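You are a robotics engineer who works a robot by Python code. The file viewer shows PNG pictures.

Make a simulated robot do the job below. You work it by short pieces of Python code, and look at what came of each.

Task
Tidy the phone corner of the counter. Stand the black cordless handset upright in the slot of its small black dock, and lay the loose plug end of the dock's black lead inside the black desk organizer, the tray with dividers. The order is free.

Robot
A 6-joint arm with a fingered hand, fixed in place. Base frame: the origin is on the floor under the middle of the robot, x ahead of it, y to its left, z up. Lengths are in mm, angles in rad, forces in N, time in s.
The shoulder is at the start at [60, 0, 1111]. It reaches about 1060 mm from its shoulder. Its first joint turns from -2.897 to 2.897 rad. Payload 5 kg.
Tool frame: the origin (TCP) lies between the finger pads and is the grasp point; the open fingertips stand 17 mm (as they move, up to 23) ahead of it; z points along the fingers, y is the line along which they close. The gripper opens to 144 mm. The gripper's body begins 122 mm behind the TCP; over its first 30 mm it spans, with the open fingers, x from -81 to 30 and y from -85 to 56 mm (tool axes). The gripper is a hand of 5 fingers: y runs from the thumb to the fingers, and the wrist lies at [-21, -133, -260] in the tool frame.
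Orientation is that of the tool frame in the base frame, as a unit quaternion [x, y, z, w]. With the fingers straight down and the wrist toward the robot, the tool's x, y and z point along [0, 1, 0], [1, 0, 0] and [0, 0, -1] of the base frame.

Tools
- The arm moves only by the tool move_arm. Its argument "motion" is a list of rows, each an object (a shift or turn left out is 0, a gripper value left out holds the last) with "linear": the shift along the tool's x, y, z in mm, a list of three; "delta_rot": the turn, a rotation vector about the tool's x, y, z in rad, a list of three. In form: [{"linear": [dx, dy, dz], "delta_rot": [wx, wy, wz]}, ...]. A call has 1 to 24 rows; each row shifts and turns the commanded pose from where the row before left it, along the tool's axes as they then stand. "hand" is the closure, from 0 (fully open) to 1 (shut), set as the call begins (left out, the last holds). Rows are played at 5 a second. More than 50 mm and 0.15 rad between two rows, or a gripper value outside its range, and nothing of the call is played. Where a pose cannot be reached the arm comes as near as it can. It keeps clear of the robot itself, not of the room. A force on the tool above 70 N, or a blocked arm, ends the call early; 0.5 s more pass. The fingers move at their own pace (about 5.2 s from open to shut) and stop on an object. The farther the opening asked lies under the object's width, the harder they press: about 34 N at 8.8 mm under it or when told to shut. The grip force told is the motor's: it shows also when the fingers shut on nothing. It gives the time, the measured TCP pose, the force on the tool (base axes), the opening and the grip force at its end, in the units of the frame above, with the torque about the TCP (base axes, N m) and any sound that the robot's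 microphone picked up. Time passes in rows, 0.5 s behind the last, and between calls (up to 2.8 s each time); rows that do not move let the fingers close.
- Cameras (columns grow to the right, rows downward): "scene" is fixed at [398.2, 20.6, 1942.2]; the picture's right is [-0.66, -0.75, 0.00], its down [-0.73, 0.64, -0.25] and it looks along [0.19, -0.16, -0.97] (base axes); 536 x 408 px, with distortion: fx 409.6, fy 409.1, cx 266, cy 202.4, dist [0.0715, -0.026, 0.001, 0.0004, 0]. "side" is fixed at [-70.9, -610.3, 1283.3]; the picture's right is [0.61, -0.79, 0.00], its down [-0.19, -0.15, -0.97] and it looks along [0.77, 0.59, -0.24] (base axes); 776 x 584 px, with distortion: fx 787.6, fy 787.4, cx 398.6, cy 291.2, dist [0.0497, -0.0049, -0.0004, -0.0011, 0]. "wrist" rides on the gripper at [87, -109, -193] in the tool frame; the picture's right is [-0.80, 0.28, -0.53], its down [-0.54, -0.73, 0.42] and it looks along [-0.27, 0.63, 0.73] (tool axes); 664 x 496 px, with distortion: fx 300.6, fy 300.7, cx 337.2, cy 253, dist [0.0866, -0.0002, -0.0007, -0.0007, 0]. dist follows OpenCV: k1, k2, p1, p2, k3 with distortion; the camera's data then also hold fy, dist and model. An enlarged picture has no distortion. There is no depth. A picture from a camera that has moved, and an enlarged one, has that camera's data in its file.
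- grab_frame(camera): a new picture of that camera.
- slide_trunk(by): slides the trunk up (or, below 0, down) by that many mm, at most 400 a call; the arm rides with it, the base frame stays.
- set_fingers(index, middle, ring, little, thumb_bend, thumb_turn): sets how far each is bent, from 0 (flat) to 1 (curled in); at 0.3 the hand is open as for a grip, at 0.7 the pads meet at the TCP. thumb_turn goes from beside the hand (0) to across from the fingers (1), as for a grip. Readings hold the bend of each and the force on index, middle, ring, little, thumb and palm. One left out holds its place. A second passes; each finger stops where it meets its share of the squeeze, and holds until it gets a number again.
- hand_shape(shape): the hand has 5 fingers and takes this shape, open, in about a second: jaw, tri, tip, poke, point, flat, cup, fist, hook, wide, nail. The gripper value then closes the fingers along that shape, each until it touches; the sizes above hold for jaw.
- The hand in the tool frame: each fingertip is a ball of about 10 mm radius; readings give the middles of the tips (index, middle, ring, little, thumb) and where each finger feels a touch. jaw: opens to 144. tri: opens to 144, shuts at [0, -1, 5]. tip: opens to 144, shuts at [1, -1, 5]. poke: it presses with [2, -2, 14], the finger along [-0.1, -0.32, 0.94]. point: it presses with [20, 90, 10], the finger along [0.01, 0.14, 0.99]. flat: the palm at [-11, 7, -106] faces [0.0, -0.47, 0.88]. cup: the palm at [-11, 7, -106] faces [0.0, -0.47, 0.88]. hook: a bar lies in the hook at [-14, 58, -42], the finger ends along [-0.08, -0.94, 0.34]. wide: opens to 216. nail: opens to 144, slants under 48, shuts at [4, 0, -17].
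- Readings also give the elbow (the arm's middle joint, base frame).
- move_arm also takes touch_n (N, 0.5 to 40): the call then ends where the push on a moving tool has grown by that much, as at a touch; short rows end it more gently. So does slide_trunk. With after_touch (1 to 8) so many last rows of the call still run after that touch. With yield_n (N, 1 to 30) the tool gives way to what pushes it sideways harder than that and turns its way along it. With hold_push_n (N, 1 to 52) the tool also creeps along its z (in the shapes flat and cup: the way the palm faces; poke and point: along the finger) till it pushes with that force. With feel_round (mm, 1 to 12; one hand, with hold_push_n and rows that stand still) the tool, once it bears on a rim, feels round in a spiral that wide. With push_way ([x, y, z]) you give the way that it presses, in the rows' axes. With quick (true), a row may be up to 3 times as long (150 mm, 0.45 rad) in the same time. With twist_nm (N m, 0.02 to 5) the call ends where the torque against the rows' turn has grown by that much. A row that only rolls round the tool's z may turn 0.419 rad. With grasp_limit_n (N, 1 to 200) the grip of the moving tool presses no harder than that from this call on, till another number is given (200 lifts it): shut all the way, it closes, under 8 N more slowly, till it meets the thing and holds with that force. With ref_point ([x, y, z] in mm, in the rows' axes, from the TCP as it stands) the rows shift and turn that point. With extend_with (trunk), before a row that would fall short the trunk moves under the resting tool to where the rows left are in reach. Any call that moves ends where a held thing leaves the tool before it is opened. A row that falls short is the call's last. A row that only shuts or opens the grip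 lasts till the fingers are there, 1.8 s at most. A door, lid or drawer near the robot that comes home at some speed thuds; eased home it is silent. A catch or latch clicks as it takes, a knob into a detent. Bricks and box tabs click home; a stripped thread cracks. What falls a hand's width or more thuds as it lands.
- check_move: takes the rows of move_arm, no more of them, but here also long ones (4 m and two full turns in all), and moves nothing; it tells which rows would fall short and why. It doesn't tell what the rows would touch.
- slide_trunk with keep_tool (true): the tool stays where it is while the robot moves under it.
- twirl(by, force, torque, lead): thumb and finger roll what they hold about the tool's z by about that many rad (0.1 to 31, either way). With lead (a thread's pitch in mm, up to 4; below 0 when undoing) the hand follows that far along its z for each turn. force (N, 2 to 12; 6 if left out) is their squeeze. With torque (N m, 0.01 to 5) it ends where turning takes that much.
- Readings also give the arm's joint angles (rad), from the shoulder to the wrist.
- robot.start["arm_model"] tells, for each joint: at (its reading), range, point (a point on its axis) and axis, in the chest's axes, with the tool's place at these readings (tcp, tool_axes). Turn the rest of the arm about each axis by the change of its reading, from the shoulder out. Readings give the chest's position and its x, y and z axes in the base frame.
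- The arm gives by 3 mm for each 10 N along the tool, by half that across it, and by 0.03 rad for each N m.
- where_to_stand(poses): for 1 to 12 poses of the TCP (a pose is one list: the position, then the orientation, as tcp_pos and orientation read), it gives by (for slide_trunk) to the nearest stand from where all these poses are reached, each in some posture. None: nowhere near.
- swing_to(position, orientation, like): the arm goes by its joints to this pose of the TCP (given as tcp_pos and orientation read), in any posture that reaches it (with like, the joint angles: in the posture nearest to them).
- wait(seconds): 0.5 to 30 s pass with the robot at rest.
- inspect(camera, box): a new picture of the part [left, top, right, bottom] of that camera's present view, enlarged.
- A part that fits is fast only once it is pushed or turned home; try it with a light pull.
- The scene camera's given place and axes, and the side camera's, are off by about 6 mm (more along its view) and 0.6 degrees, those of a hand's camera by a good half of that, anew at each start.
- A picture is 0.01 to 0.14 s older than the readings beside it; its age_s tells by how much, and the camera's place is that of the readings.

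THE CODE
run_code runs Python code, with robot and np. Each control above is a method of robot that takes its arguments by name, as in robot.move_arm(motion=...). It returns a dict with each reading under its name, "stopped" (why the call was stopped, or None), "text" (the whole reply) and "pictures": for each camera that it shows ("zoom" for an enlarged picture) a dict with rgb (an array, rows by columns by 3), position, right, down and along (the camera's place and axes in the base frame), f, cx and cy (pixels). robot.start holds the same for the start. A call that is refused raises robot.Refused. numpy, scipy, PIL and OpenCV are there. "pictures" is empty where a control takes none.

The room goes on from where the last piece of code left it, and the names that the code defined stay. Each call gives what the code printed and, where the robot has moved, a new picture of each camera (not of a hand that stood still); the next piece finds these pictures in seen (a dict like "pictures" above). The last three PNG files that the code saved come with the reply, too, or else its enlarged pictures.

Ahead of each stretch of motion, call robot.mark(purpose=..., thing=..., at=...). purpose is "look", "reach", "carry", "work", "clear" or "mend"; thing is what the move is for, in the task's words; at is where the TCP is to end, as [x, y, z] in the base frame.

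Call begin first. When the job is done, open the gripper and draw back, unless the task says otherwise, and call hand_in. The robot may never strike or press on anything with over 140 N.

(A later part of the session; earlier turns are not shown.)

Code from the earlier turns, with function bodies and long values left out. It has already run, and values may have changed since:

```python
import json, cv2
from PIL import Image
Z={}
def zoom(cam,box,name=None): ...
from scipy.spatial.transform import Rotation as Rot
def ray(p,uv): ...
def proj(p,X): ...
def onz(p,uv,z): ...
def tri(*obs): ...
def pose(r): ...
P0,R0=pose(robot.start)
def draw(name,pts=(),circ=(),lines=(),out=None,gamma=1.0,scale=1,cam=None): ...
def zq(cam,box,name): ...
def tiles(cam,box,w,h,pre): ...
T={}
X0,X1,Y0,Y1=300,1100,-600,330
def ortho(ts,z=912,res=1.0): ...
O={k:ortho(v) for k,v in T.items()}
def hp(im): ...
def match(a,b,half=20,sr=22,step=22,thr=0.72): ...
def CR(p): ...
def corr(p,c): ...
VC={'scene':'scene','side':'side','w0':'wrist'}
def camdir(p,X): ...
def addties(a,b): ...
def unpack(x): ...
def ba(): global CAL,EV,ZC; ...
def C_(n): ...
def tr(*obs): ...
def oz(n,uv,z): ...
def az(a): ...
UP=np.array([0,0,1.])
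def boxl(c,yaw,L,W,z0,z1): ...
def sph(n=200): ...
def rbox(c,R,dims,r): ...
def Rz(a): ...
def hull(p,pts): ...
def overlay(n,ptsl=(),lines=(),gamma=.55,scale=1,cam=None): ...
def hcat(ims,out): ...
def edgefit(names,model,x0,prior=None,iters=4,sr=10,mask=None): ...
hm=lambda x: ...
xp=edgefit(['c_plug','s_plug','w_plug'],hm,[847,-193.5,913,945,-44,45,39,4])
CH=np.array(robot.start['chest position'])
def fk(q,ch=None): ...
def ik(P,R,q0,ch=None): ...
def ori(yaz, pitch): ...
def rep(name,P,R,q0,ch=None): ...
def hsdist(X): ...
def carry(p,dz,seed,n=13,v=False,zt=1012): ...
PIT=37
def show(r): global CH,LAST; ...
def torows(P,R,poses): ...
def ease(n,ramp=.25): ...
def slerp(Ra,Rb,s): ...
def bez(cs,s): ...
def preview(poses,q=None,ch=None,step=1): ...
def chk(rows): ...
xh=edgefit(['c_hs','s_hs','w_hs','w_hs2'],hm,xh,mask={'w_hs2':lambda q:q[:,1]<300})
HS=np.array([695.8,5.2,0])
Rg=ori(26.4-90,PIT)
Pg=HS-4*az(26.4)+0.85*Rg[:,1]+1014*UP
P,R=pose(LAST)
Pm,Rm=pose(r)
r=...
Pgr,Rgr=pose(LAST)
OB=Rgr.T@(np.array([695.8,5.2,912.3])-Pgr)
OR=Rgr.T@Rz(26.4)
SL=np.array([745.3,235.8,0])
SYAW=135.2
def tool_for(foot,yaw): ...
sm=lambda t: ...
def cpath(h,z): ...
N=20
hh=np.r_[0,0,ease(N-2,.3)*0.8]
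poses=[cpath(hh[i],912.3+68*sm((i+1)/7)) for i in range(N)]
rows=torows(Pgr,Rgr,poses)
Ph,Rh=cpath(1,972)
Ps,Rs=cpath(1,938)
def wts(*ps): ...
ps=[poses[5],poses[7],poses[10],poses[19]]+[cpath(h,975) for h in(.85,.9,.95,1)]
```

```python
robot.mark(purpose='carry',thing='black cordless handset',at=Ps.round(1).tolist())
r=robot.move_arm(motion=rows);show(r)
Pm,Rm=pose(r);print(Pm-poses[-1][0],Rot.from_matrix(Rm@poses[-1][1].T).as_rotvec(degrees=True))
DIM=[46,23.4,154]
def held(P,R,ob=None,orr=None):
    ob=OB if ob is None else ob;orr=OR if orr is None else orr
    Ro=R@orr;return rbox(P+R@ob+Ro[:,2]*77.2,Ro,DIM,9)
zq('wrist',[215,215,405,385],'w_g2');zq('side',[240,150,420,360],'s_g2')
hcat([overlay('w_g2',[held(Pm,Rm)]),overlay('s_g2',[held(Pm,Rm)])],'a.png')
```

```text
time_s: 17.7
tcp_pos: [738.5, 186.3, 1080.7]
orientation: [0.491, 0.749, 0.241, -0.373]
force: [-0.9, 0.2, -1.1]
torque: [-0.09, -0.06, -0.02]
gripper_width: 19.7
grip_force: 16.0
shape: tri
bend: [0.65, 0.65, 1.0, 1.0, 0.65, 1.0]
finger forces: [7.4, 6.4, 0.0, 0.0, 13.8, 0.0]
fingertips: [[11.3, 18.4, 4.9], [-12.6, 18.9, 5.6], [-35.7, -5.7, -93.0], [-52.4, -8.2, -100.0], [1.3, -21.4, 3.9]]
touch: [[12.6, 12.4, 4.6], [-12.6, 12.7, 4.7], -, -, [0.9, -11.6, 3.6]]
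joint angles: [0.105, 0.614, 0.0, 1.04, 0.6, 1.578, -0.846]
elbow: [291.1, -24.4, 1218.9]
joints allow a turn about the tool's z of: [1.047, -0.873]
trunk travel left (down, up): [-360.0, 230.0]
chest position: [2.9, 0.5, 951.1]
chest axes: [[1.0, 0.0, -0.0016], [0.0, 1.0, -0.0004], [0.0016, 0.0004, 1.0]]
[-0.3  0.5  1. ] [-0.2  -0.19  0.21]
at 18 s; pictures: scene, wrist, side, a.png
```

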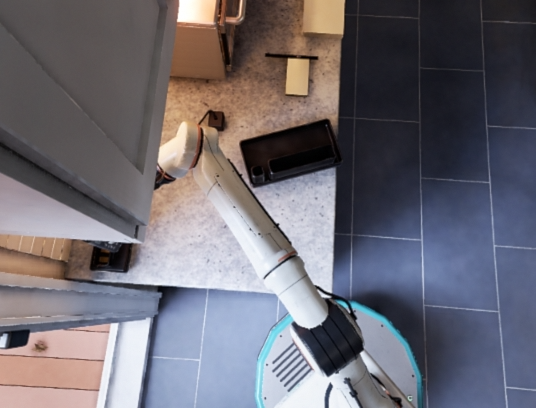

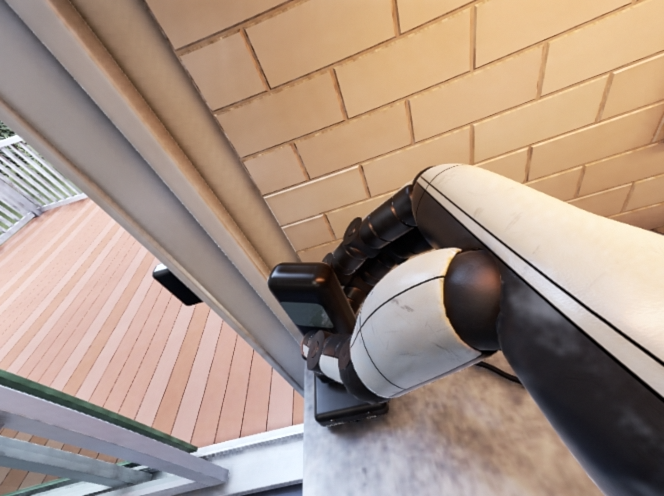

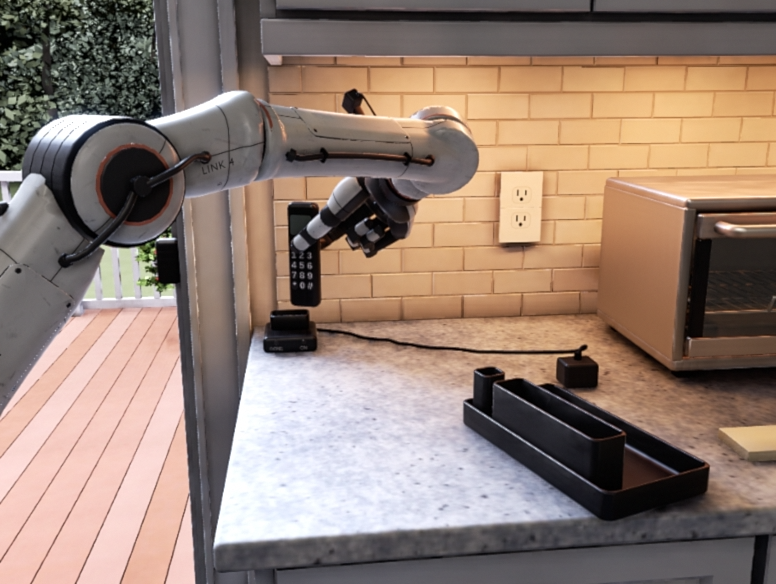

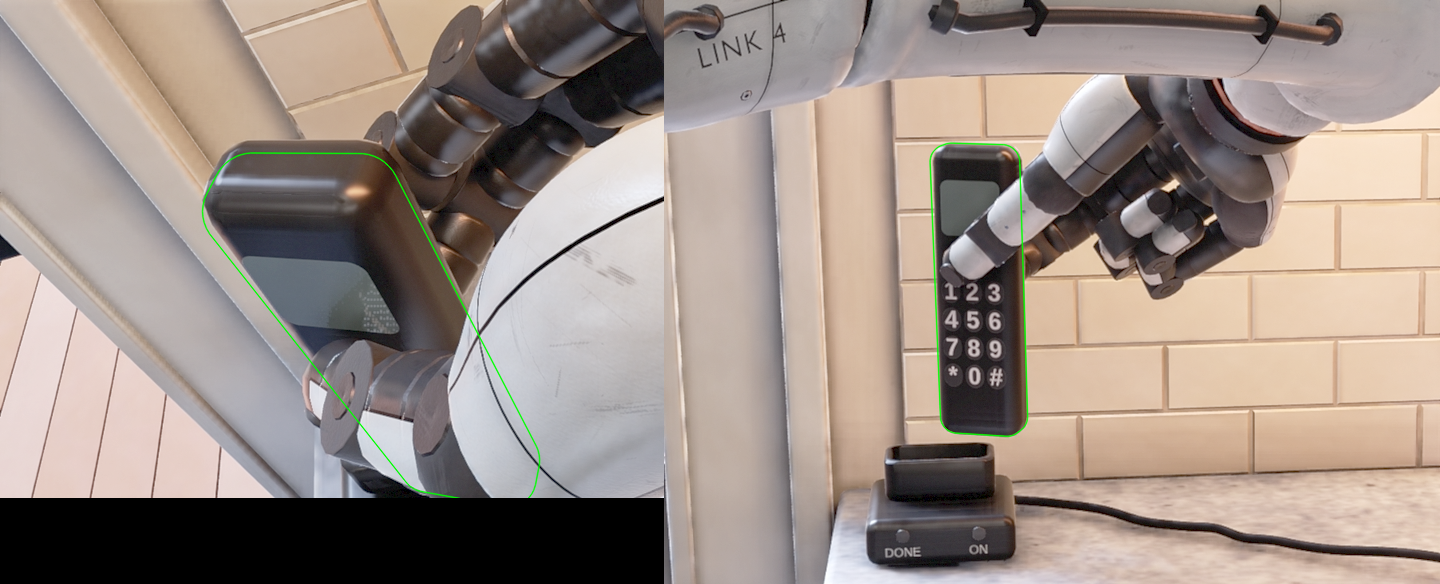

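```python
T['w3']=tiles('wrist',[290,350,600,496],130,98,'w');O['w3']=ortho(T['w3']);VC['w3']='wrist';addties('scene','w3');addties('side','w3')
def camrel(p,P,R): return R.T@(p['position']-P),Rot.from_matrix(R.T@CR(p)).as_rotvec(degrees=True)
print(camrel(Z['w_g'],Pgr,Rgr),camrel(Z['w_g2'],Pm,Rm),camrel(Z['wrist'],P0,R0))
r=robot.slide_trunk(by=200,keep_tool=True);show(r)
Pm,Rm=pose(r);print(Pm-poses[-1][0],Rot.from_matrix(Rm@poses[-1][1].T).as_rotvec(degrees=True))
T['w4']=tiles('wrist',[290,350,600,496],130,98,'w');O['w4']=ortho(T['w4']);VC['w4']='wrist';addties('scene','w4');addties('side','w4');ba()
zq('wrist',[280,350,420,455],'w_d3');Z['w_d3']['view']='w4';zq('side',[230,190,400,360],'s_g3');zq('scene',[75,225,145,280],'c_g3')
print(camrel(Z['w_d3'],Pm,Rm))
hcat([overlay('w_d3',[held(Pm,Rm)]),overlay('s_g3',[held(Pm,Rm)]),overlay('c_g3',[held(Pm,Rm)])],'a.png')
```

```text
scene w3 0 
side w3 3 [-5.22  3.96]
(array([  87.72, -110.58, -193.26]), array([-35.16,  45.88, 142.03])) (array([  88.41, -108.8 , -193.88]), array([-34.97,  45.88, 142.34])) (array([  86.95, -109.42, -192.9 ]), array([-34.92,  45.95, 142.  ]))
time_s: 21.3
tcp_pos: [741.1, 187.5, 1080.1]
orientation: [0.494, 0.747, 0.241, -0.375]
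force: [-0.2, 0.1, -1.2]
torque: [0.0, -0.01, -0.03]
gripper_width: 19.8
grip_force: 16.1
shape: tri
bend: [0.65, 0.65, 1.0, 1.0, 0.65, 1.0]
finger forces: [7.5, 6.6, 0.0, 0.1, 14.1, 0.1]
fingertips: [[11.3, 18.4, 4.9], [-12.6, 18.9, 5.6], [-35.7, -5.7, -93.0], [-52.4, -8.2, -100.0], [1.0, -20.1, 3.9]]
touch: [[12.2, 12.6, 4.8], [-12.9, 12.0, 5.6], -, -, [1.1, -12.2, 3.5]]
joint angles: [0.105, 0.744, 0.0, 1.326, 0.826, 1.346, -1.157]
elbow: [324.4, -27.9, 1382.8]
trunk travel left (down, up): [-560.0, 30.0]
chest position: [0.1, 0.1, 1150.5]
chest axes: [[1.0, 0.0, -0.0018], [0.0, 1.0, -0.0004], [0.0018, 0.0004, 1.0]]
[2.3 1.7 0.4] [-0.16  0.15 -0.1 ]
scene w4 0 
side w4 3 [-5.28  4.54]
scene side median err 0.10458309258166949
scene w0 median err 0.10070593315452674
side w0 median err 0.09905045898187934
scene w1 median err 0.12406873832689236
w0 w1 median err 0.08307303234338242
scene w2 median err 0.12921321122095492
side w2 median err 0.08910493744751985
side w3 median err 0.5710001395621276
side w4 median err 0.39927207040459867
s_hand0 [-0.97  0.71]
s_hand0 [0.32 0.61]
s_hand0 [-0.42 -0.  ]
c_hand0 [ 1.81 -0.29]
c_hand0 [-0.26 -1.31]
w_hand0 [-1.1  -0.39]
w_hand0 [-0.28  0.7 ]
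w_hand0 [0.28 0.29]
{'scene': array([-2.14,  1.46, -4.04, -0.22,  0.05, -0.31]), 'side': array([ 0.94, -2.1 , -0.86, -0.04, -0.25, -0.  ]), 'wrist': array([2.88, 0.62, 5.29, 0.03, 0.12, 0.07])} 913.0081862019077 -0.16765854368763763 {'w0': array([ 0.17, -0.11,  0.28, -0.07,  0.05,  0.08]), 'w1': array([-0.28,  0.21,  0.1 ,  0.02, -0.02, -0.  ]), 'w2': array([ 0.47, -0.17, -0.41,  0.06,  0.02, -0.03]), 'w3': array([ 0.01, -0.06,  0.12,  0.02, -0.  , -0.01]), 'w4': array([ 0.2 , -0.02,  0.03,  0.  ,  0.03, -0.02])}
sd [1.57 1.29 1.15 0.07 0.08 0.07 0.93 0.93 1.12 0.01 0.06 0.02 0.56 0.68 0.79 0.07 0.08 0.08 1.18 0.97]
(array([  87.  , -111.07, -191.97]), array([-35.  ,  46.07, 142.12]))
at 21 s; pictures: scene, wrist, side, a.png
```

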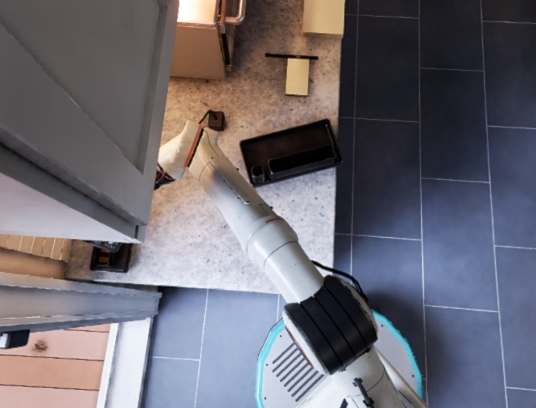

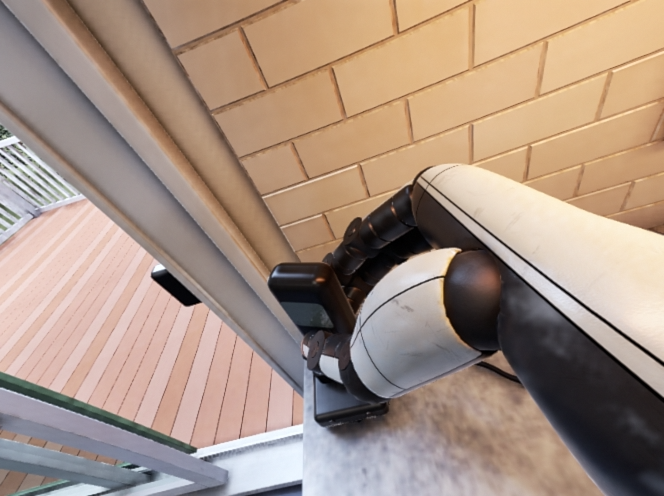

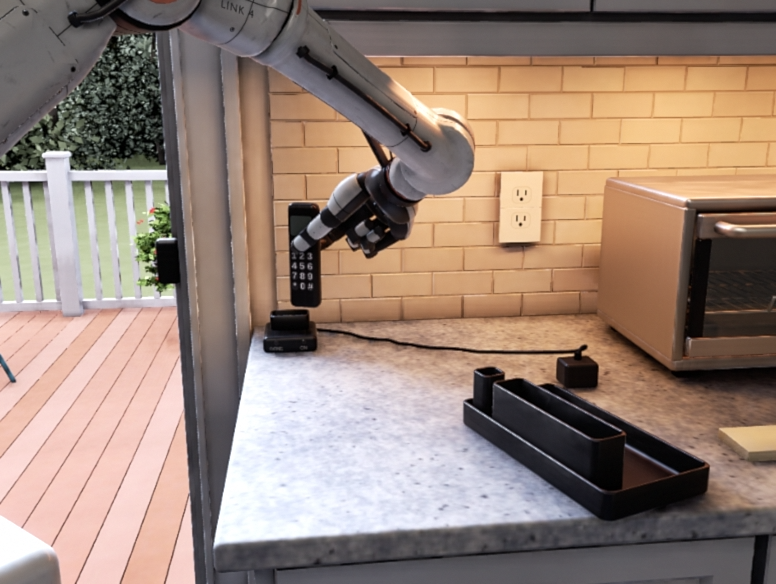

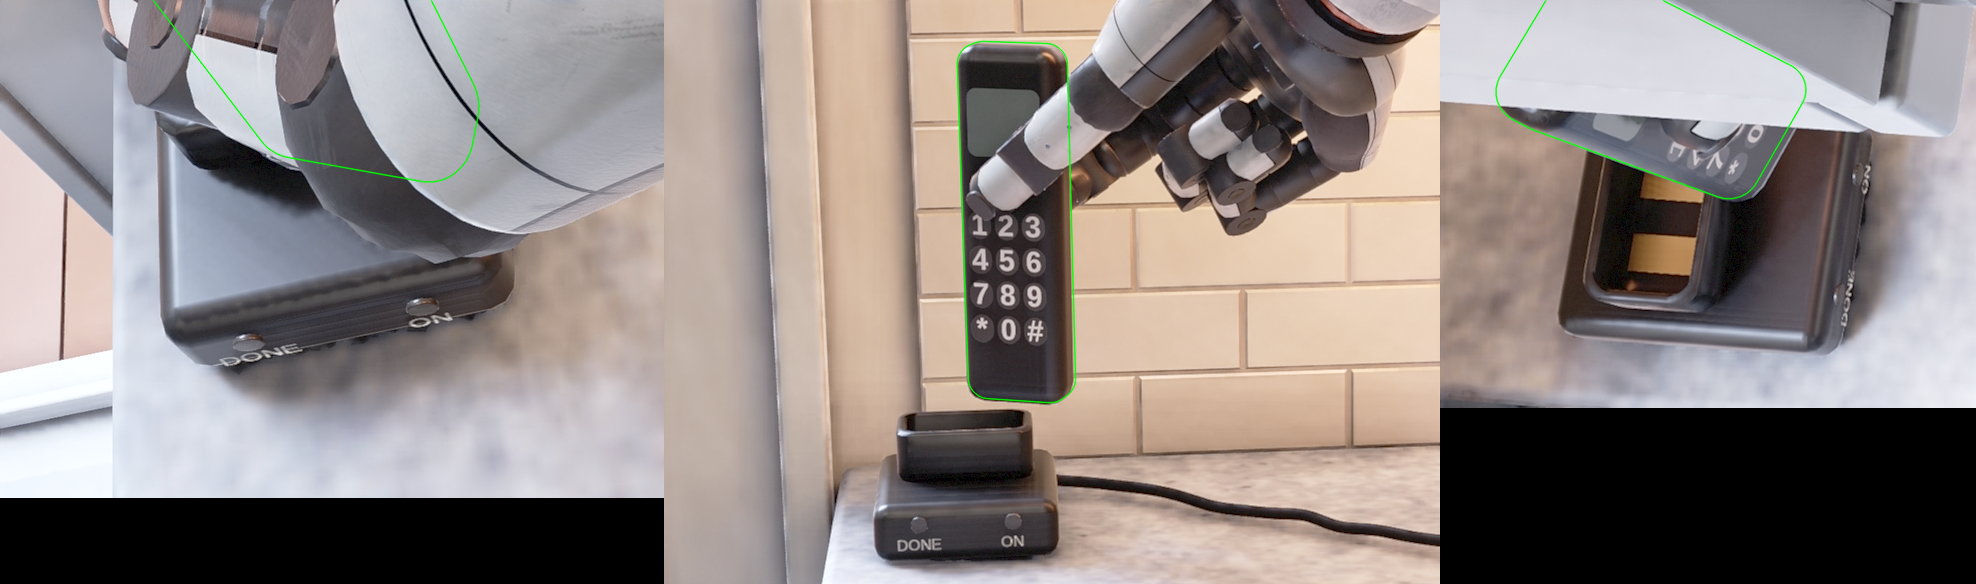

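```python
X,_=tr(('c_dock',(196,198)),('s_dock',(346,175)));print(X)
SL=np.array([X[0],X[1]+.3,0]);ZR=X[2]
P=0.5*(Pm+poses[-1][0]+[0,.5,.7]);R=slerp(Rm,poses[-1][1],.5)
Ph,Rh=tool_for(SL+(ZR+9)*UP,SYAW)
poses=[(P+(Ph-P)*np.array([s,s,s*s]),slerp(R,Rh,s)) for s in ease(8,.35)]
rows=torows(P,R,poses);preview(poses,step=3)
c=robot.check_move(motion=rows);print(c['text'])
if 'every row' in c['text']:
    r=robot.move_arm(motion=rows);show(r)
    Pm,Rm=pose(r);print(Pm-Ph,Rot.from_matrix(Rm@Rh.T).as_rotvec(degrees=True))
    zq('side',[215,195,385,360],'s_g4');zq('scene',[65,228,140,284],'c_g4');zq('side',[250,285,330,345],'s_g4b')
    hcat([overlay('s_g4',[held(Pm,Rm)]),overlay('c_g4',[held(Pm,Rm)],scale=1.5),overlay('s_g4b')],'a.png')
```

```text
[743.81 234.82 961.88]
0 [ 740.  188. 1080.] [ 0.1   0.77  1.29  0.81  1.37 -1.15] e0 minz 1052 hs 94 u 192 cam 11 1287 wr -35 1221
3 [ 744.  210. 1078.] [ 0.07  0.92  1.03  0.65  1.57 -1.18] e0 minz 1050 hs 128 u 213 cam 41 1284 wr 14 1219
6 [ 748.  231. 1071.] [ 0.03  1.16  0.62  0.49  1.83 -1.2 ] e0 minz 1043 hs 164 u 245 cam 77 1277 wr 67 1212
7 [ 748.  233. 1070.] [ 0.02  1.18  0.58  0.48  1.85 -1.2 ] e0 minz 1042 hs 167 u 247 cam 80 1276 wr 72 1211
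every row is in reach
fingertips at the last pose, as now bent (base frame): [[753.0, 254.0, 1077.0], [763.0, 244.0, 1057.0], [811.0, 161.0, 1098.0], [821.0, 149.0, 1090.0], [731.0, 222.0, 1069.0]]
time_s: 24.0
tcp_pos: [748.6, 231.9, 1072.1]
orientation: [0.341, 0.827, 0.167, -0.413]
force: [-0.5, 0.0, -2.5]
torque: [0.03, -0.02, 0.03]
gripper_width: 19.8
grip_force: 16.0
shape: tri
bend: [0.65, 0.65, 1.0, 1.0, 0.65, 1.0]
finger forces: [7.4, 6.7, 0.0, 0.0, 14.1, 0.0]
fingertips: [[11.3, 18.4, 4.9], [-12.5, 20.3, 4.5], [-35.7, -5.7, -93.0], [-52.4, -8.2, -100.0], [1.0, -20.1, 3.9]]
touch: [[12.0, 12.4, 3.9], [-13.0, 12.3, 4.8], -, -, [0.0, -11.9, 3.9]]
joint angles: [0.024, 1.154, 0.0, 0.62, 0.482, 1.843, -1.213]
elbow: [399.4, -6.9, 1256.9]
joints allow a turn about the tool's z of: [1.222, -0.175]
trunk travel left (down, up): [-560.0, 30.0]
chest position: [0.5, 0.3, 1150.5]
chest axes: [[1.0, 0.0, -0.0021], [0.0, 1.0, -0.0006], [0.0021, 0.0006, 1.0]]
[ 0.19 -0.88  1.82] [ 0.01 -0.11  0.13]
at 24 s; pictures: scene, wrist, side
```

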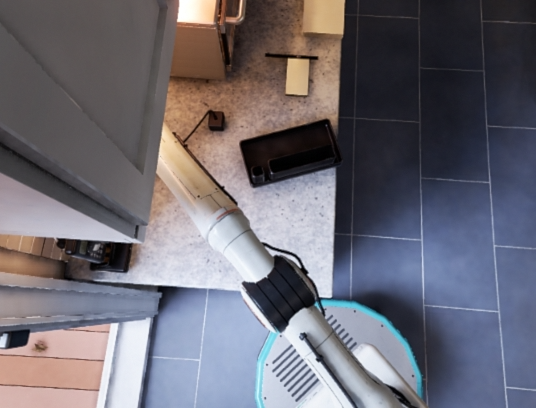

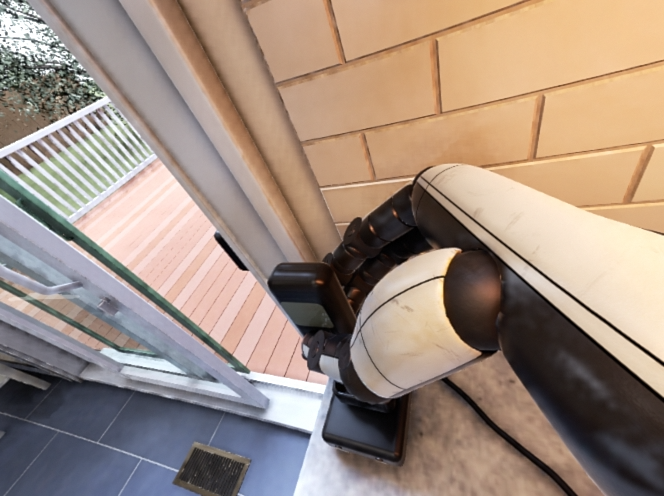

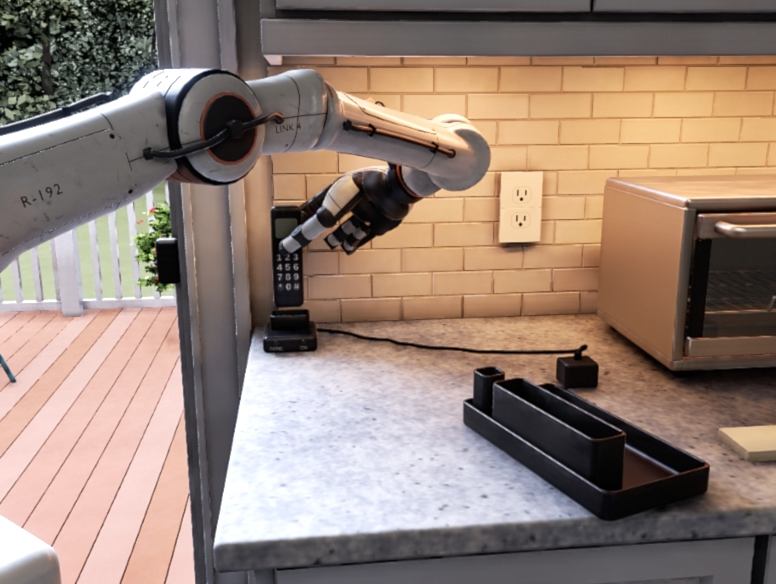

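```python
def hm6(x):
    Ro=Rz(x[3])@Rot.from_euler('xy',x[4:6],degrees=True).as_matrix()
    return rbox(np.array(x[:3])+Ro[:,2]*77,Ro,[46.2,23.4,154],9.3)
f0=Pm+Rm@OB;print(f0,SL,ZR)
x6=edgefit(['s_g4','c_g4','s_g4b'],hm6,list(f0)+[SYAW,0,0],prior=lambda x:[(x[3]-SYAW)*.3])
print('foot rel. to slot (along, across)',(x6[:3]-SL)@az(SYAW),(x6[:3]-SL)@az(SYAW-90))
L=boxl(SL,SYAW,52,30,ZR,ZR)[:1]
Image.fromarray(overlay('c_g4',[hm6(x6)],lines=L,scale=1.6)).save('h1.png')
Image.fromarray(overlay('s_g4b',[hm6(x6)],lines=L)).save('h2.png')
Image.fromarray(overlay('s_g4',[hm6(x6)],lines=L)).save('h3.png')
```

```text
[744.18 234.25 972.69] [743.81 235.12   0.  ] 961.8760687385662
fit [742.76 233.86 971.63 135.54   2.38  -0.43] med 0.3230722219138481
foot rel. to slot (along, across) -0.14979492700180597 -1.6288664421812253
at 24 s; pictures: h1.png, h2.png, h3.png
```

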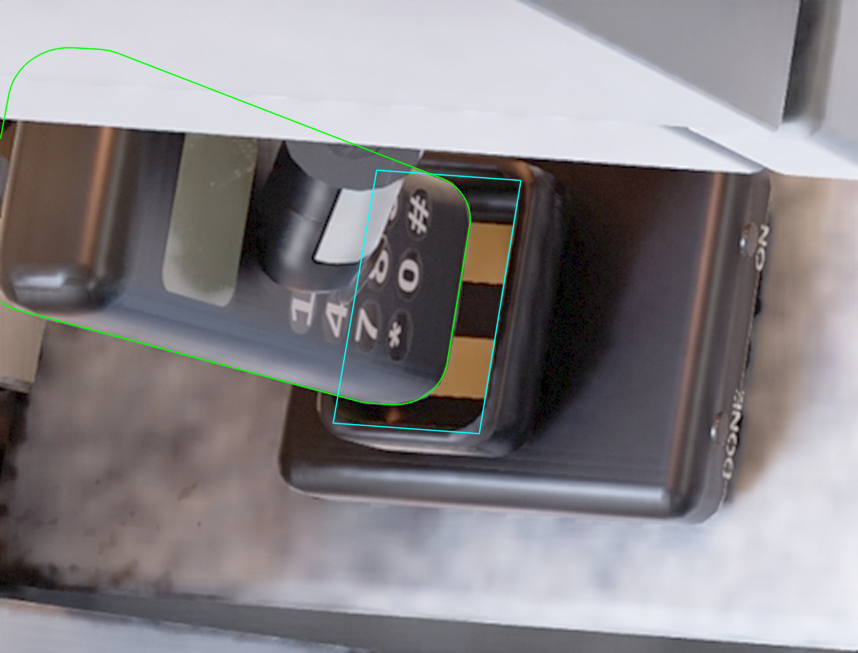

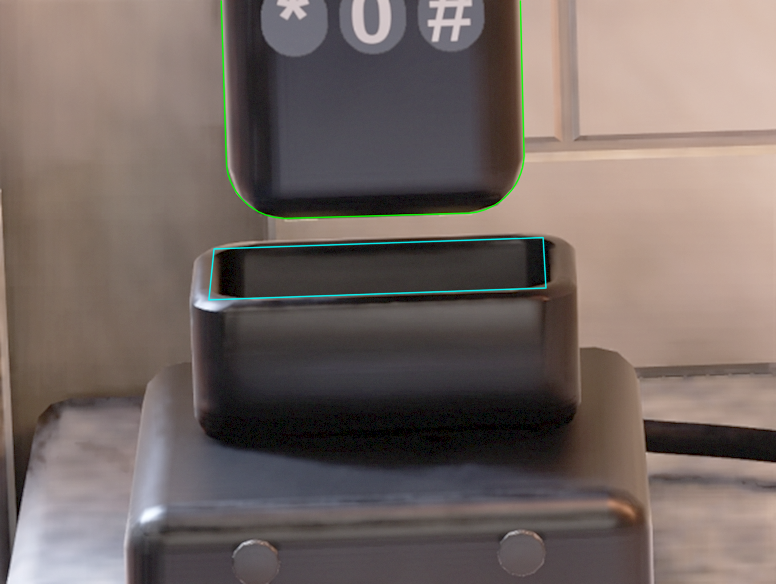

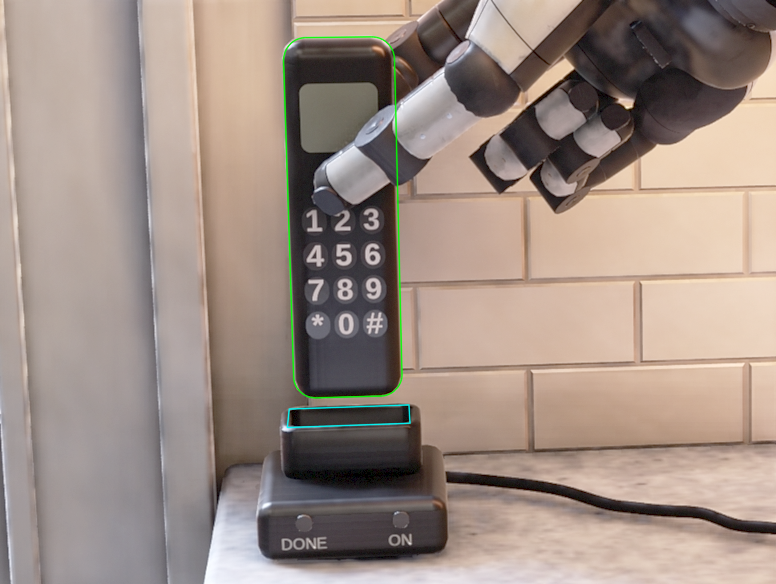

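```python
P,R=pose(LAST);R=slerp(R,Rh,.5)
dz=np.cumsum([2.5,4.5,5,5,4.5,3.5,2,1.5,1.2,1.2,1.2,1.2,1.2,1.2,1.2])
poses=[(P-d*UP+min(1,d/7)*1.0*az(45.2),R) for d in dz]
robot.mark(purpose='carry',thing='black cordless handset into the slot of the dock',at=(P-31*UP).round(1).tolist())
r=robot.move_arm(motion=torows(P,R,poses),touch_n=4);show(r)
Pm,Rm=pose(r);print(Pm-P)
zq('side',[215,200,385,365],'s_g5');zq('scene',[60,225,140,285],'c_g5');zq('wrist',[290,360,440,480],'w_g5')
Image.fromarray(overlay('s_g5',[held(Pm,Rm)])).save('i1.png');Image.fromarray(overlay('c_g5',lines=L,scale=1.5)).save('i2.png');Image.fromarray(overlay('w_g5')).save('i3.png')
```

```text
time_s: 26.9
tcp_pos: [748.5, 232.4, 1041.7]
orientation: [0.341, 0.827, 0.167, -0.413]
force: [0.7, -0.2, 1.1]
torque: [-0.02, -0.03, 0.02]
gripper_width: 19.9
grip_force: 16.5
shape: tri
bend: [0.65, 0.65, 1.0, 1.0, 0.64, 1.0]
finger forces: [7.4, 7.1, 0.1, 0.2, 14.4, 0.0]
fingertips: [[11.3, 18.4, 4.9], [-12.5, 20.3, 4.5], [-35.7, -5.7, -93.0], [-52.4, -8.2, -100.0], [-0.2, -20.8, 4.4]]
touch: [[11.6, 12.3, 4.9], [-13.1, 12.2, 5.0], -, -, [0.1, -11.9, 5.0]]
joint angles: [0.023, 1.185, 0.0, 0.635, 0.501, 1.812, -1.237]
elbow: [403.4, -7.2, 1247.2]
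joints allow a turn about the tool's z of: [1.222, -0.175]
trunk travel left (down, up): [-559.0, 31.0]
chest position: [0.3, 0.2, 1150.5]
chest axes: [[1.0, 0.0, -0.0019], [0.0, 1.0, -0.0005], [0.0019, 0.0005, 1.0]]
stopped in row 12: the force on the tool changed by as much as was asked; the commanded pose now lies on the row's line, as far along as the tool got
[ -0.1   0.5 -30.4]
at 27 s; pictures: scene, wrist, side, i1.png, i2.png, i3.png
```

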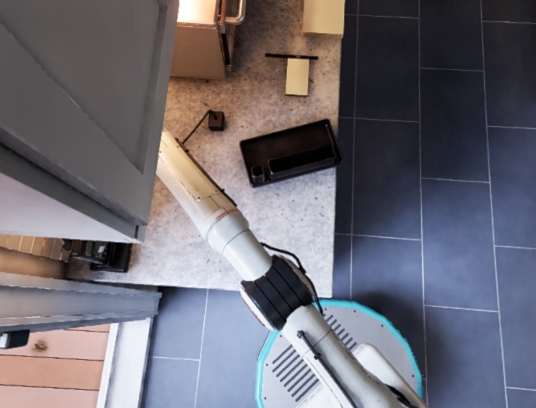

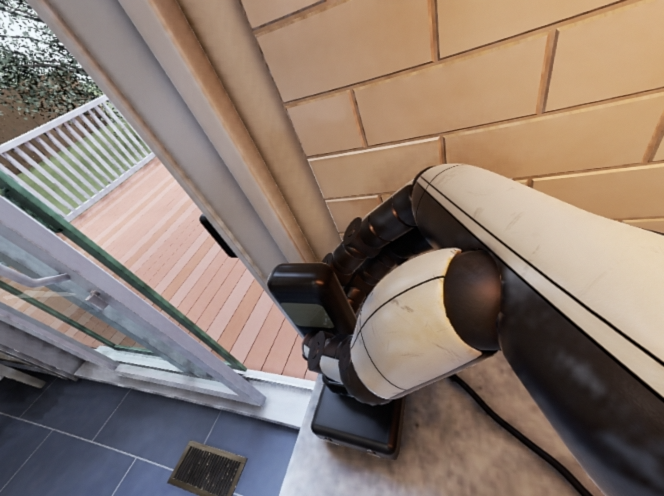

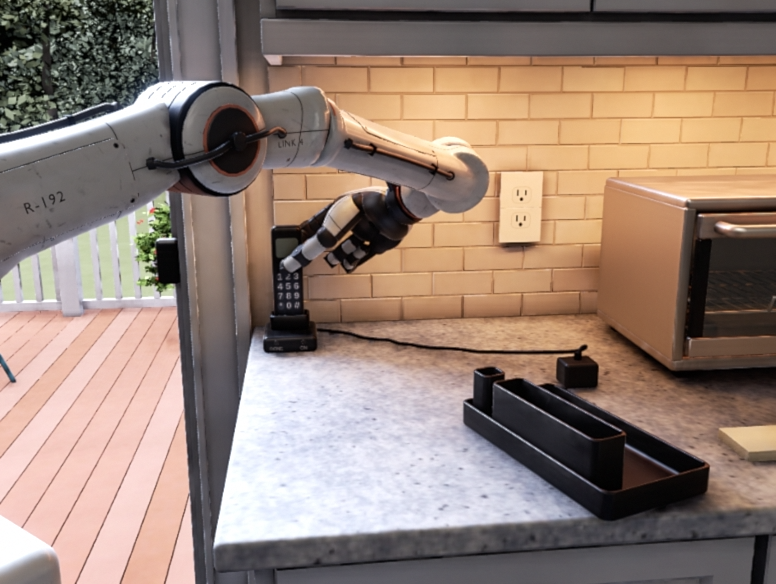

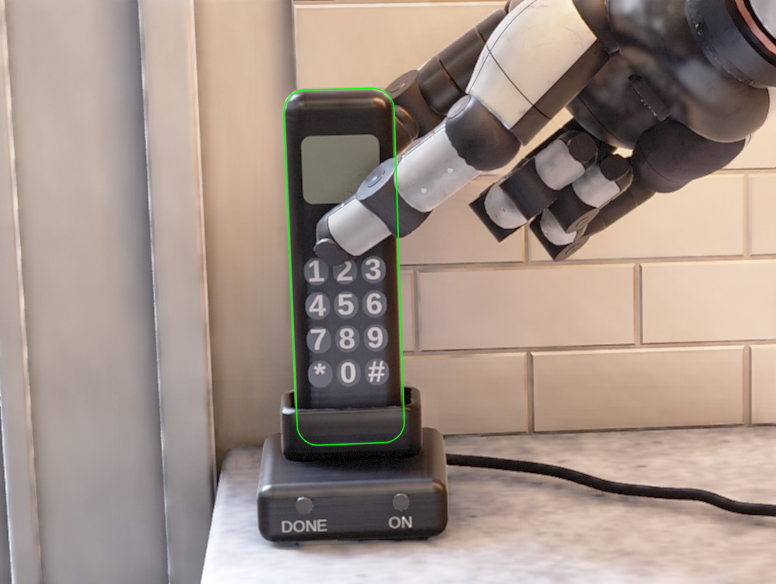

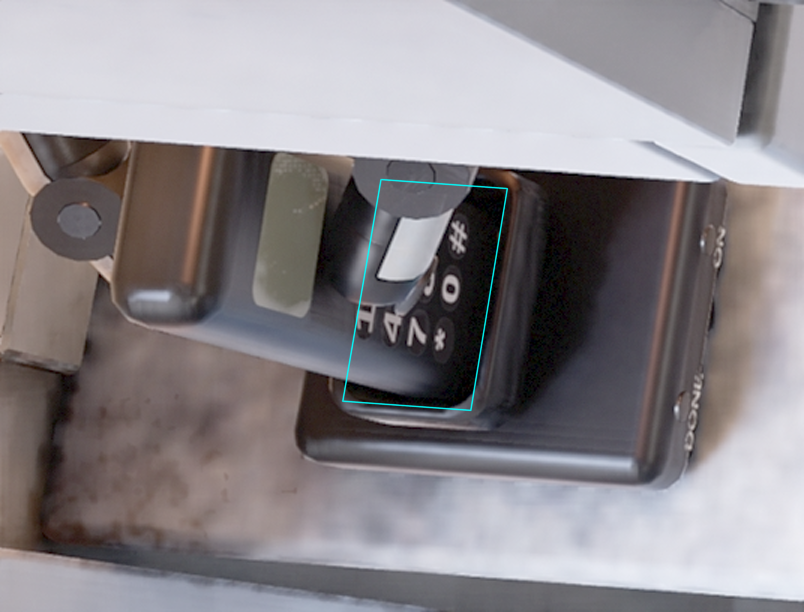

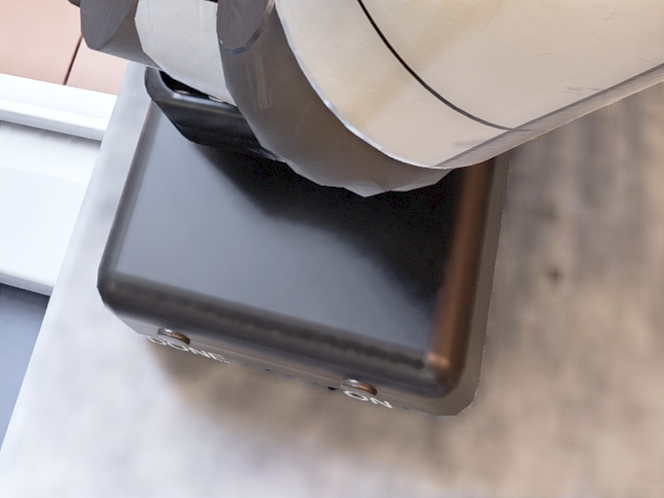

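```python
for z in (932,936,940,944,948):
    X=oz('c_dock2',(244.75/1.6,304.75/1.6),z);print(z,'along %.1f across %.1f'%((X-SL)@az(SYAW),(X-SL)@az(45.2)))
# lead: fit a 3D spline to dark-line distance maps in several top views
from scipy.ndimage import distance_transform_edt,map_coordinates
def cview(k): return corr(T[k][0],CAL[VC[k]]+EV.get(k,0))
def to_ortho(k,X):
    p=cview(k);d=(np.atleast_2d(X)-p['position'])@CR(p);p0=T[k][0];D=d@CR(p0).T
    Y=p0['position']+D*((912-p0['position'][2])/D[:,2])[:,None];return Y[:,:2]-[X0,Y0]
def from_ortho(k,xy):
    p=cview(k);d=camdir(T[k][0],np.array([xy[0]+X0,xy[1]+Y0,912.]))[0];return p['position'],CR(p)@d
def trace(k,pts):
    g=cv2.GaussianBlur(O[k].mean(2).astype(np.float32),(0,0),.8);out=[]
    pts=np.array([(x,929-y) for x,y in pts],float)[::-1]
    for y in range(int(pts[0,1]),int(pts[-1,1]),3):
        x=int(np.interp(y,pts[:,1],pts[:,0]));s=g[y,x-16:x+17];w=np.clip((s.max()+s.min())/2-s,0,None)
        if w[0]==0 and w[-1]==0: out.append((x-16+(w@np.arange(33))/w.sum(),y))
    return np.array(out)
ls=trace('side',[(527,85),(538,130),(540,180),(551,240),(557,280),(578,315),(586,350),(620,400),(670,457)])
lw=trace('w2',[(532,142),(535,180),(543,215),(546,260),(559,300),(578,375),(597,455),(620,520),(638,555)])
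LEAD=[]
for xy in lw[::4]:
    o,d=from_ortho('w2',xy);zs=np.arange(910,975,.25);X=o+d*((zs-o[2])/d[2])[:,None];q=to_ortho('side',X)
    e=np.abs(np.interp(q[:,1],ls[:,1],ls[:,0])-q[:,0]);LEAD.append(X[e.argmin()])
LEAD=np.array(LEAD);print(LEAD.round(1));print('arc',np.linalg.norm(np.diff(LEAD,axis=0),axis=1).sum(),'chord',np.linalg.norm(LEAD[0]-LEAD[-1]))
for z in(918,922,926): print(z,oz('s_dock2',(666,290),z),oz('c_dock2',(150/1.6,100/1.6),z))
print('boot',tr(('c_plug',(271,163)),('s_plug',(411,210)),('w_plug',(358,196))),'apex',tr(('c_plug',(236,117)),('s_plug',(472,165)),('w_plug',(403,160))))
xp=edgefit(['c_plug','s_plug','w_plug'],hm,xp)
draw('c_org',out='j1.png',gamma=.45,scale=2);
```

```text
932 along -1.6 across 17.2
936 along -1.2 across 15.6
940 along -0.8 across 14.0
944 along -0.4 across 12.3
948 along -0.0 across 10.7
[[ 897.6 -206.7  938.2]
 [ 870.8 -167.7  947.2]
 [ 868.8 -158.3  945.5]
 [ 867.1 -148.8  943.8]
 [ 865.1 -139.   942.2]
 [ 863.1 -129.2  940.5]
 [ 861.6 -119.3  938.8]
 [ 860.3 -106.7  936.5]
 [ 858.6  -96.4  935. ]
 [ 857.7  -86.1  933.2]
 [ 856.6  -75.6  931.8]
 [ 855.6  -65.   930. ]
 [ 855.1  -54.4  928. ]
 [ 854.2  -43.6  926.2]
 [ 869.3  -30.7  919.8]
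 [ 841.6   21.4  922. ]
 [ 839.4   32.8  920.8]
 [ 836.7   44.4  920.2]
 [ 834.9   55.9  920.2]
 [ 834.7   67.5  919.8]
 [ 831.6   79.1  919.5]
 [ 826.5   90.   922.8]
 [ 825.3  101.1  924.2]
 [ 826.2  112.8  923. ]
 [ 822.4  124.3  922.8]
 [ 819.7  135.9  922.2]
 [ 817.7  147.6  921.5]
 [ 817.4  159.6  920.2]]
arc 397.6957454867526 chord 375.362276663927
918 [808.19 239.68 918.  ] [798.23 241.96 918.  ]
922 [798.63 230.42 922.  ] [796.67 241.11 922.  ]
926 [789.07 221.16 926.  ] [795.11 240.26 926.  ]
boot (array([ 848.55, -192.52,  957.77]), array([0.34, 0.37, 0.14])) apex (array([ 869.06, -193.72,  960.57]), array([0.37, 0.53, 0.27]))
fit [ 849.14 -192.88  913.64  947.31  -43.79   45.81   39.83    5.19] med 0.12246257896381971
at 27 s; pictures: j1.png
```

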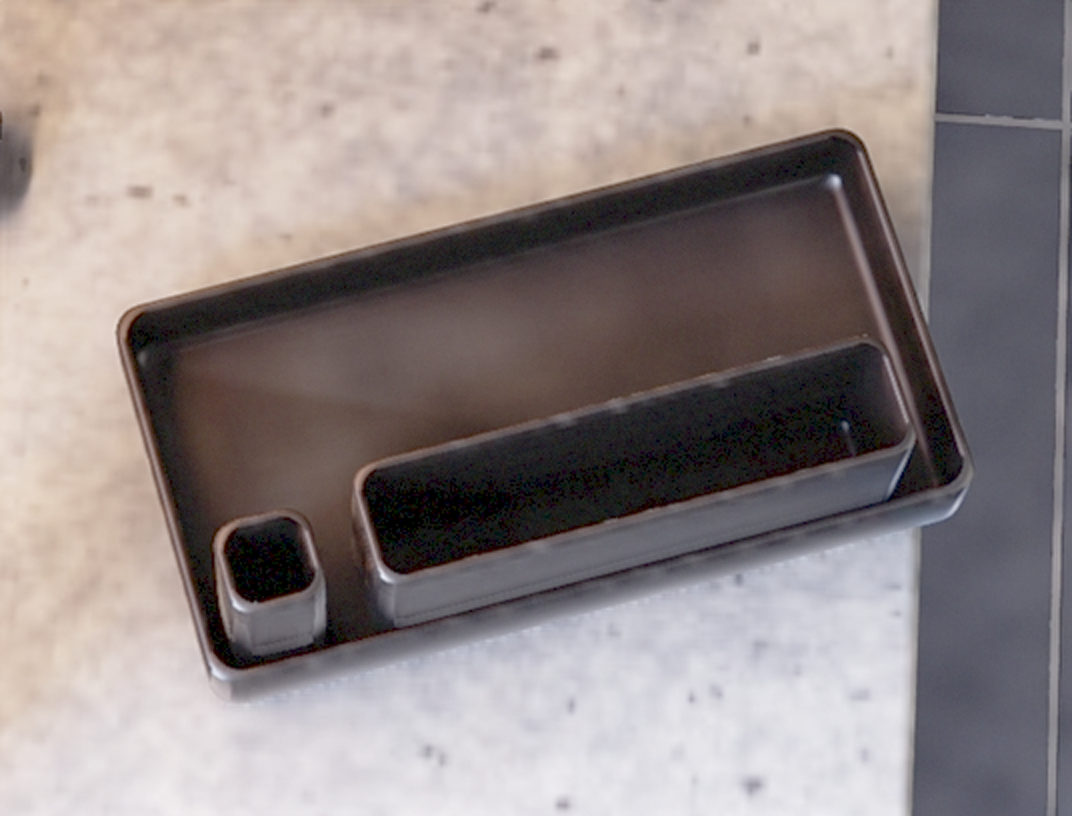

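```python
def intool(n,uv,x,P,R):
    o,d=ray(C_(n),uv);o=R.T@(o-P);d=R.T@d;return (o+d*(x-o[0])/d[0]).round(1)
print('middle PIP,DIP',intool('s_g',(1182-664,263),-24,Pgr,Rgr),intool('s_g',(1133-664,298),-23,Pgr,Rgr))
print('index PIP,DIP',intool('w_g',(451,45),25,Pgr,Rgr),intool('w_g',(376,140),23,Pgr,Rgr))
print('thumb IP,MCP',intool('w_g',(347,398),12.5,Pgr,Rgr),intool('w_g',(440,410),13,Pgr,Rgr))
ZT=tr(('c_org',(427,67)),('s_org',(742,375)),('w_org',(487,381)))[0][2];print('rim',ZT)
s1,s2=oz('c_org',(80,148.5),ZT),oz('c_org',(400,68),ZT);e1,e2=oz('c_org',(61,180),ZT),oz('c_org',(99,318),ZT)
AA=(s2-s1)/np.linalg.norm(s2-s1);BB=np.array([AA[1],-AA[0],0]);OC=s1+AA*(((e1+e2)/2-s1)@AA)
print(np.degrees(np.arctan2(-AA[1],-AA[0])),BB,OC)
ab=lambda X:np.array([(X-OC)@AA,(X-OC)@BB,X[2]])
for uv in[(115,260),(147,254),(161,283),(185,231),(176,245),(430,169)]: print(uv,ab(oz('c_org',uv,981.5)))
PL=np.array([xp[0],xp[1],0]);PYAW=-43.8
def tiltx(R,t): return R@Rot.from_euler('x',-t,degrees=True).as_matrix()   # t>0: finger side up
Rp=tiltx(ori(PYAW,90),5);print('finger side dz',(Rp@[0,33,0])[2])
Pp=PL+937*UP-Rp@[0,-.3,4.7]
Ppp=Pp-52*Rp[:,2]
P,R=pose(LAST);R=slerp(R,Rh,.5)
N=23;ss=ease(N,.25);poses=[]
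for s in ss:
    k=sm((s-.08)/.92)*.6+.4*np.clip((s-.12)/.88,0,1)
    poses.append((bez([P,P+130*az(-47)+5*UP,Ppp+[-10,110,25],Ppp],s),slerp(R,Rp,k)))
HS=SL.copy()
def hsdist(X):
    d=(X-SL-1018*UP)@Rz(SYAW);return np.linalg.norm(np.maximum(np.abs(d)-[23,12,77],0),axis=1).min()
preview(poses);rows=torows(P,R,poses);chk(rows)
```

```text
middle PIP,DIP [-24.   61.5 -48. ] [-23.   41.4 -11.8]
index PIP,DIP [ 25.   46.4 -42.6] [ 23.   33.4 -11. ]
thumb IP,MCP [ 12.5 -37.9 -25.5] [ 13.  -48.3 -65. ]
rim 943.6247419378803
64.47808042510803 [-0.9   0.43  0.  ] [ 763.75 -197.81  943.62]
(115, 260) [ 16.96  91.3  981.5 ]
(147, 254) [ 36.51  92.65 981.5 ]
(161, 283) [ 39.84 112.58 981.5 ]
(185, 231) [ 62.46  84.49 981.5 ]
(176, 245) [ 54.86  91.69 981.5 ]
(430, 169) [217.28  84.94 981.5 ]
finger side dz 2.87613951067272
0 [ 750.  231. 1042.] [ 0.03  1.22  0.58  0.49  1.83 -1.23] e0 minz 1014 hs 8 u 247 cam 79 1248 wr 71 1182
1 [ 754.  227. 1042.] [ 0.03  1.25  0.52  0.47  1.86 -1.22] e0 minz 1014 hs 7 u 246 cam 79 1248 wr 71 1183
2 [ 760.  219. 1042.] [ 0.04  1.32  0.38  0.44  1.91 -1.19] e0 minz 1014 hs 6 u 245 cam 77 1248 wr 70 1183
3 [ 768.  207. 1042.] [ 0.06  1.42  0.21  0.41  1.98 -1.16] e4 minz 1014 hs 5 u 242 cam 75 1248 wr 67 1183
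4 [ 778.  191. 1042.] [ 0.08  1.42  0.21  0.41  1.97 -1.16] e10 minz 1014 hs 22 u 236 cam 69 1249 wr 60 1185
5 [ 788.  170. 1041.] [ 0.1   1.4   0.21  0.39  1.93 -1.12] e8 minz 1015 hs 45 u 223 cam 61 1255 wr 44 1194
6 [ 798.  146. 1040.] [ 0.12  1.39  0.21  0.36  1.89 -1.06] e2 minz 1016 hs 70 u 205 cam 52 1262 wr 24 1207
7 [ 806.  121. 1038.] [ 0.15  1.46  0.03  0.29  1.9  -0.96] e4 minz 1017 hs 95 u 189 cam 43 1269 wr 3 1220
8 [ 813.   95. 1036.] [ 0.16  1.44  0.03  0.23  1.85 -0.88] e14 minz 1019 hs 122 u 175 cam 36 1275 wr -18 1234
9 [ 819.   68. 1033.] [ 0.18  1.42  0.03  0.16  1.79 -0.79] e25 minz 1020 hs 149 u 160 cam 31 1279 wr -36 1247
10 [ 824.   41. 1030.] [ 0.19  1.4   0.03  0.08  1.74 -0.7 ] e37 minz 1017 hs 178 u 144 cam 30 1280 wr -50 1258
11 [ 829.   13. 1027.] [ 0.19  1.38  0.03 -0.02  1.7  -0.59] e47 minz 1014 hs 204 u 126 cam 31 1279 wr -60 1267
12 [ 832.  -15. 1024.] [ 0.19  1.37  0.03 -0.13  1.65 -0.48] e57 minz 1012 hs 230 u 108 cam 35 1274 wr -66 1273
13 [ 835.  -42. 1020.] [ 0.18  1.36  0.03 -0.25  1.62 -0.36] e65 minz 1009 hs 255 u 88 cam 41 1267 wr -67 1276
14 [ 837.  -69. 1016.] [ 0.17  1.35  0.03 -0.37  1.59 -0.24] e70 minz 1007 hs 280 u 69 cam 48 1257 wr -66 1275
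15 [ 839.  -95. 1012.] [ 0.16  1.36  0.03 -0.5   1.56 -0.12] e74 minz 1004 hs 304 u 50 cam 55 1246 wr -62 1272
16 [ 841. -121. 1007.] [ 0.15  1.36  0.03 -0.62  1.55 -0.01] e75 minz 1001 hs 328 u 31 cam 61 1233 wr -57 1265
17 [ 842. -143. 1003.] [ 0.14  1.37  0.03 -0.72  1.54  0.08] e74 minz 998 hs 349 u 14 cam 65 1221 wr -53 1258
18 [ 844. -161. 1000.] [ 0.14  1.38  0.03 -0.79  1.53  0.15] e72 minz 994 hs 366 u 1 cam 67 1211 wr -51 1252
19 [ 844. -174.  997.] [ 0.14  1.39  0.03 -0.84  1.52  0.19] e70 minz 991 hs 379 u -9 cam 67 1204 wr -50 1247
20 [ 845. -183.  995.] [ 0.14  1.4   0.03 -0.86  1.52  0.21] e69 minz 989 hs 388 u -15 cam 66 1200 wr -50 1244
21 [ 846. -188.  994.] [ 0.14  1.4   0.03 -0.87  1.51  0.22] e68 minz 988 hs 393 u -19 cam 65 1197 wr -51 1242
22 [ 846. -190.  994.] [ 0.14  1.4   0.03 -0.88  1.51  0.23] e68 minz 987 hs 394 u -20 cam 65 1197 wr -51 1241
max step 28.263171584236613 0.14849658750287834
would fall short: row 4, 5 (row 4: the arm is stretched; short by 6.0 mm and 0.0 rad; another posture of the arm reaches the last pose; with extend_with the robot looks for a place from which the rows are in reach)
fingertips at the last pose, as now bent (base frame): [[868.0, -193.0, 990.0], [851.0, -212.0, 990.0], [810.0, -204.0, 1086.0], [797.0, -214.0, 1093.0], [831.0, -174.0, 988.0]]
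at 27 s; pictures: scene, wrist, side
```

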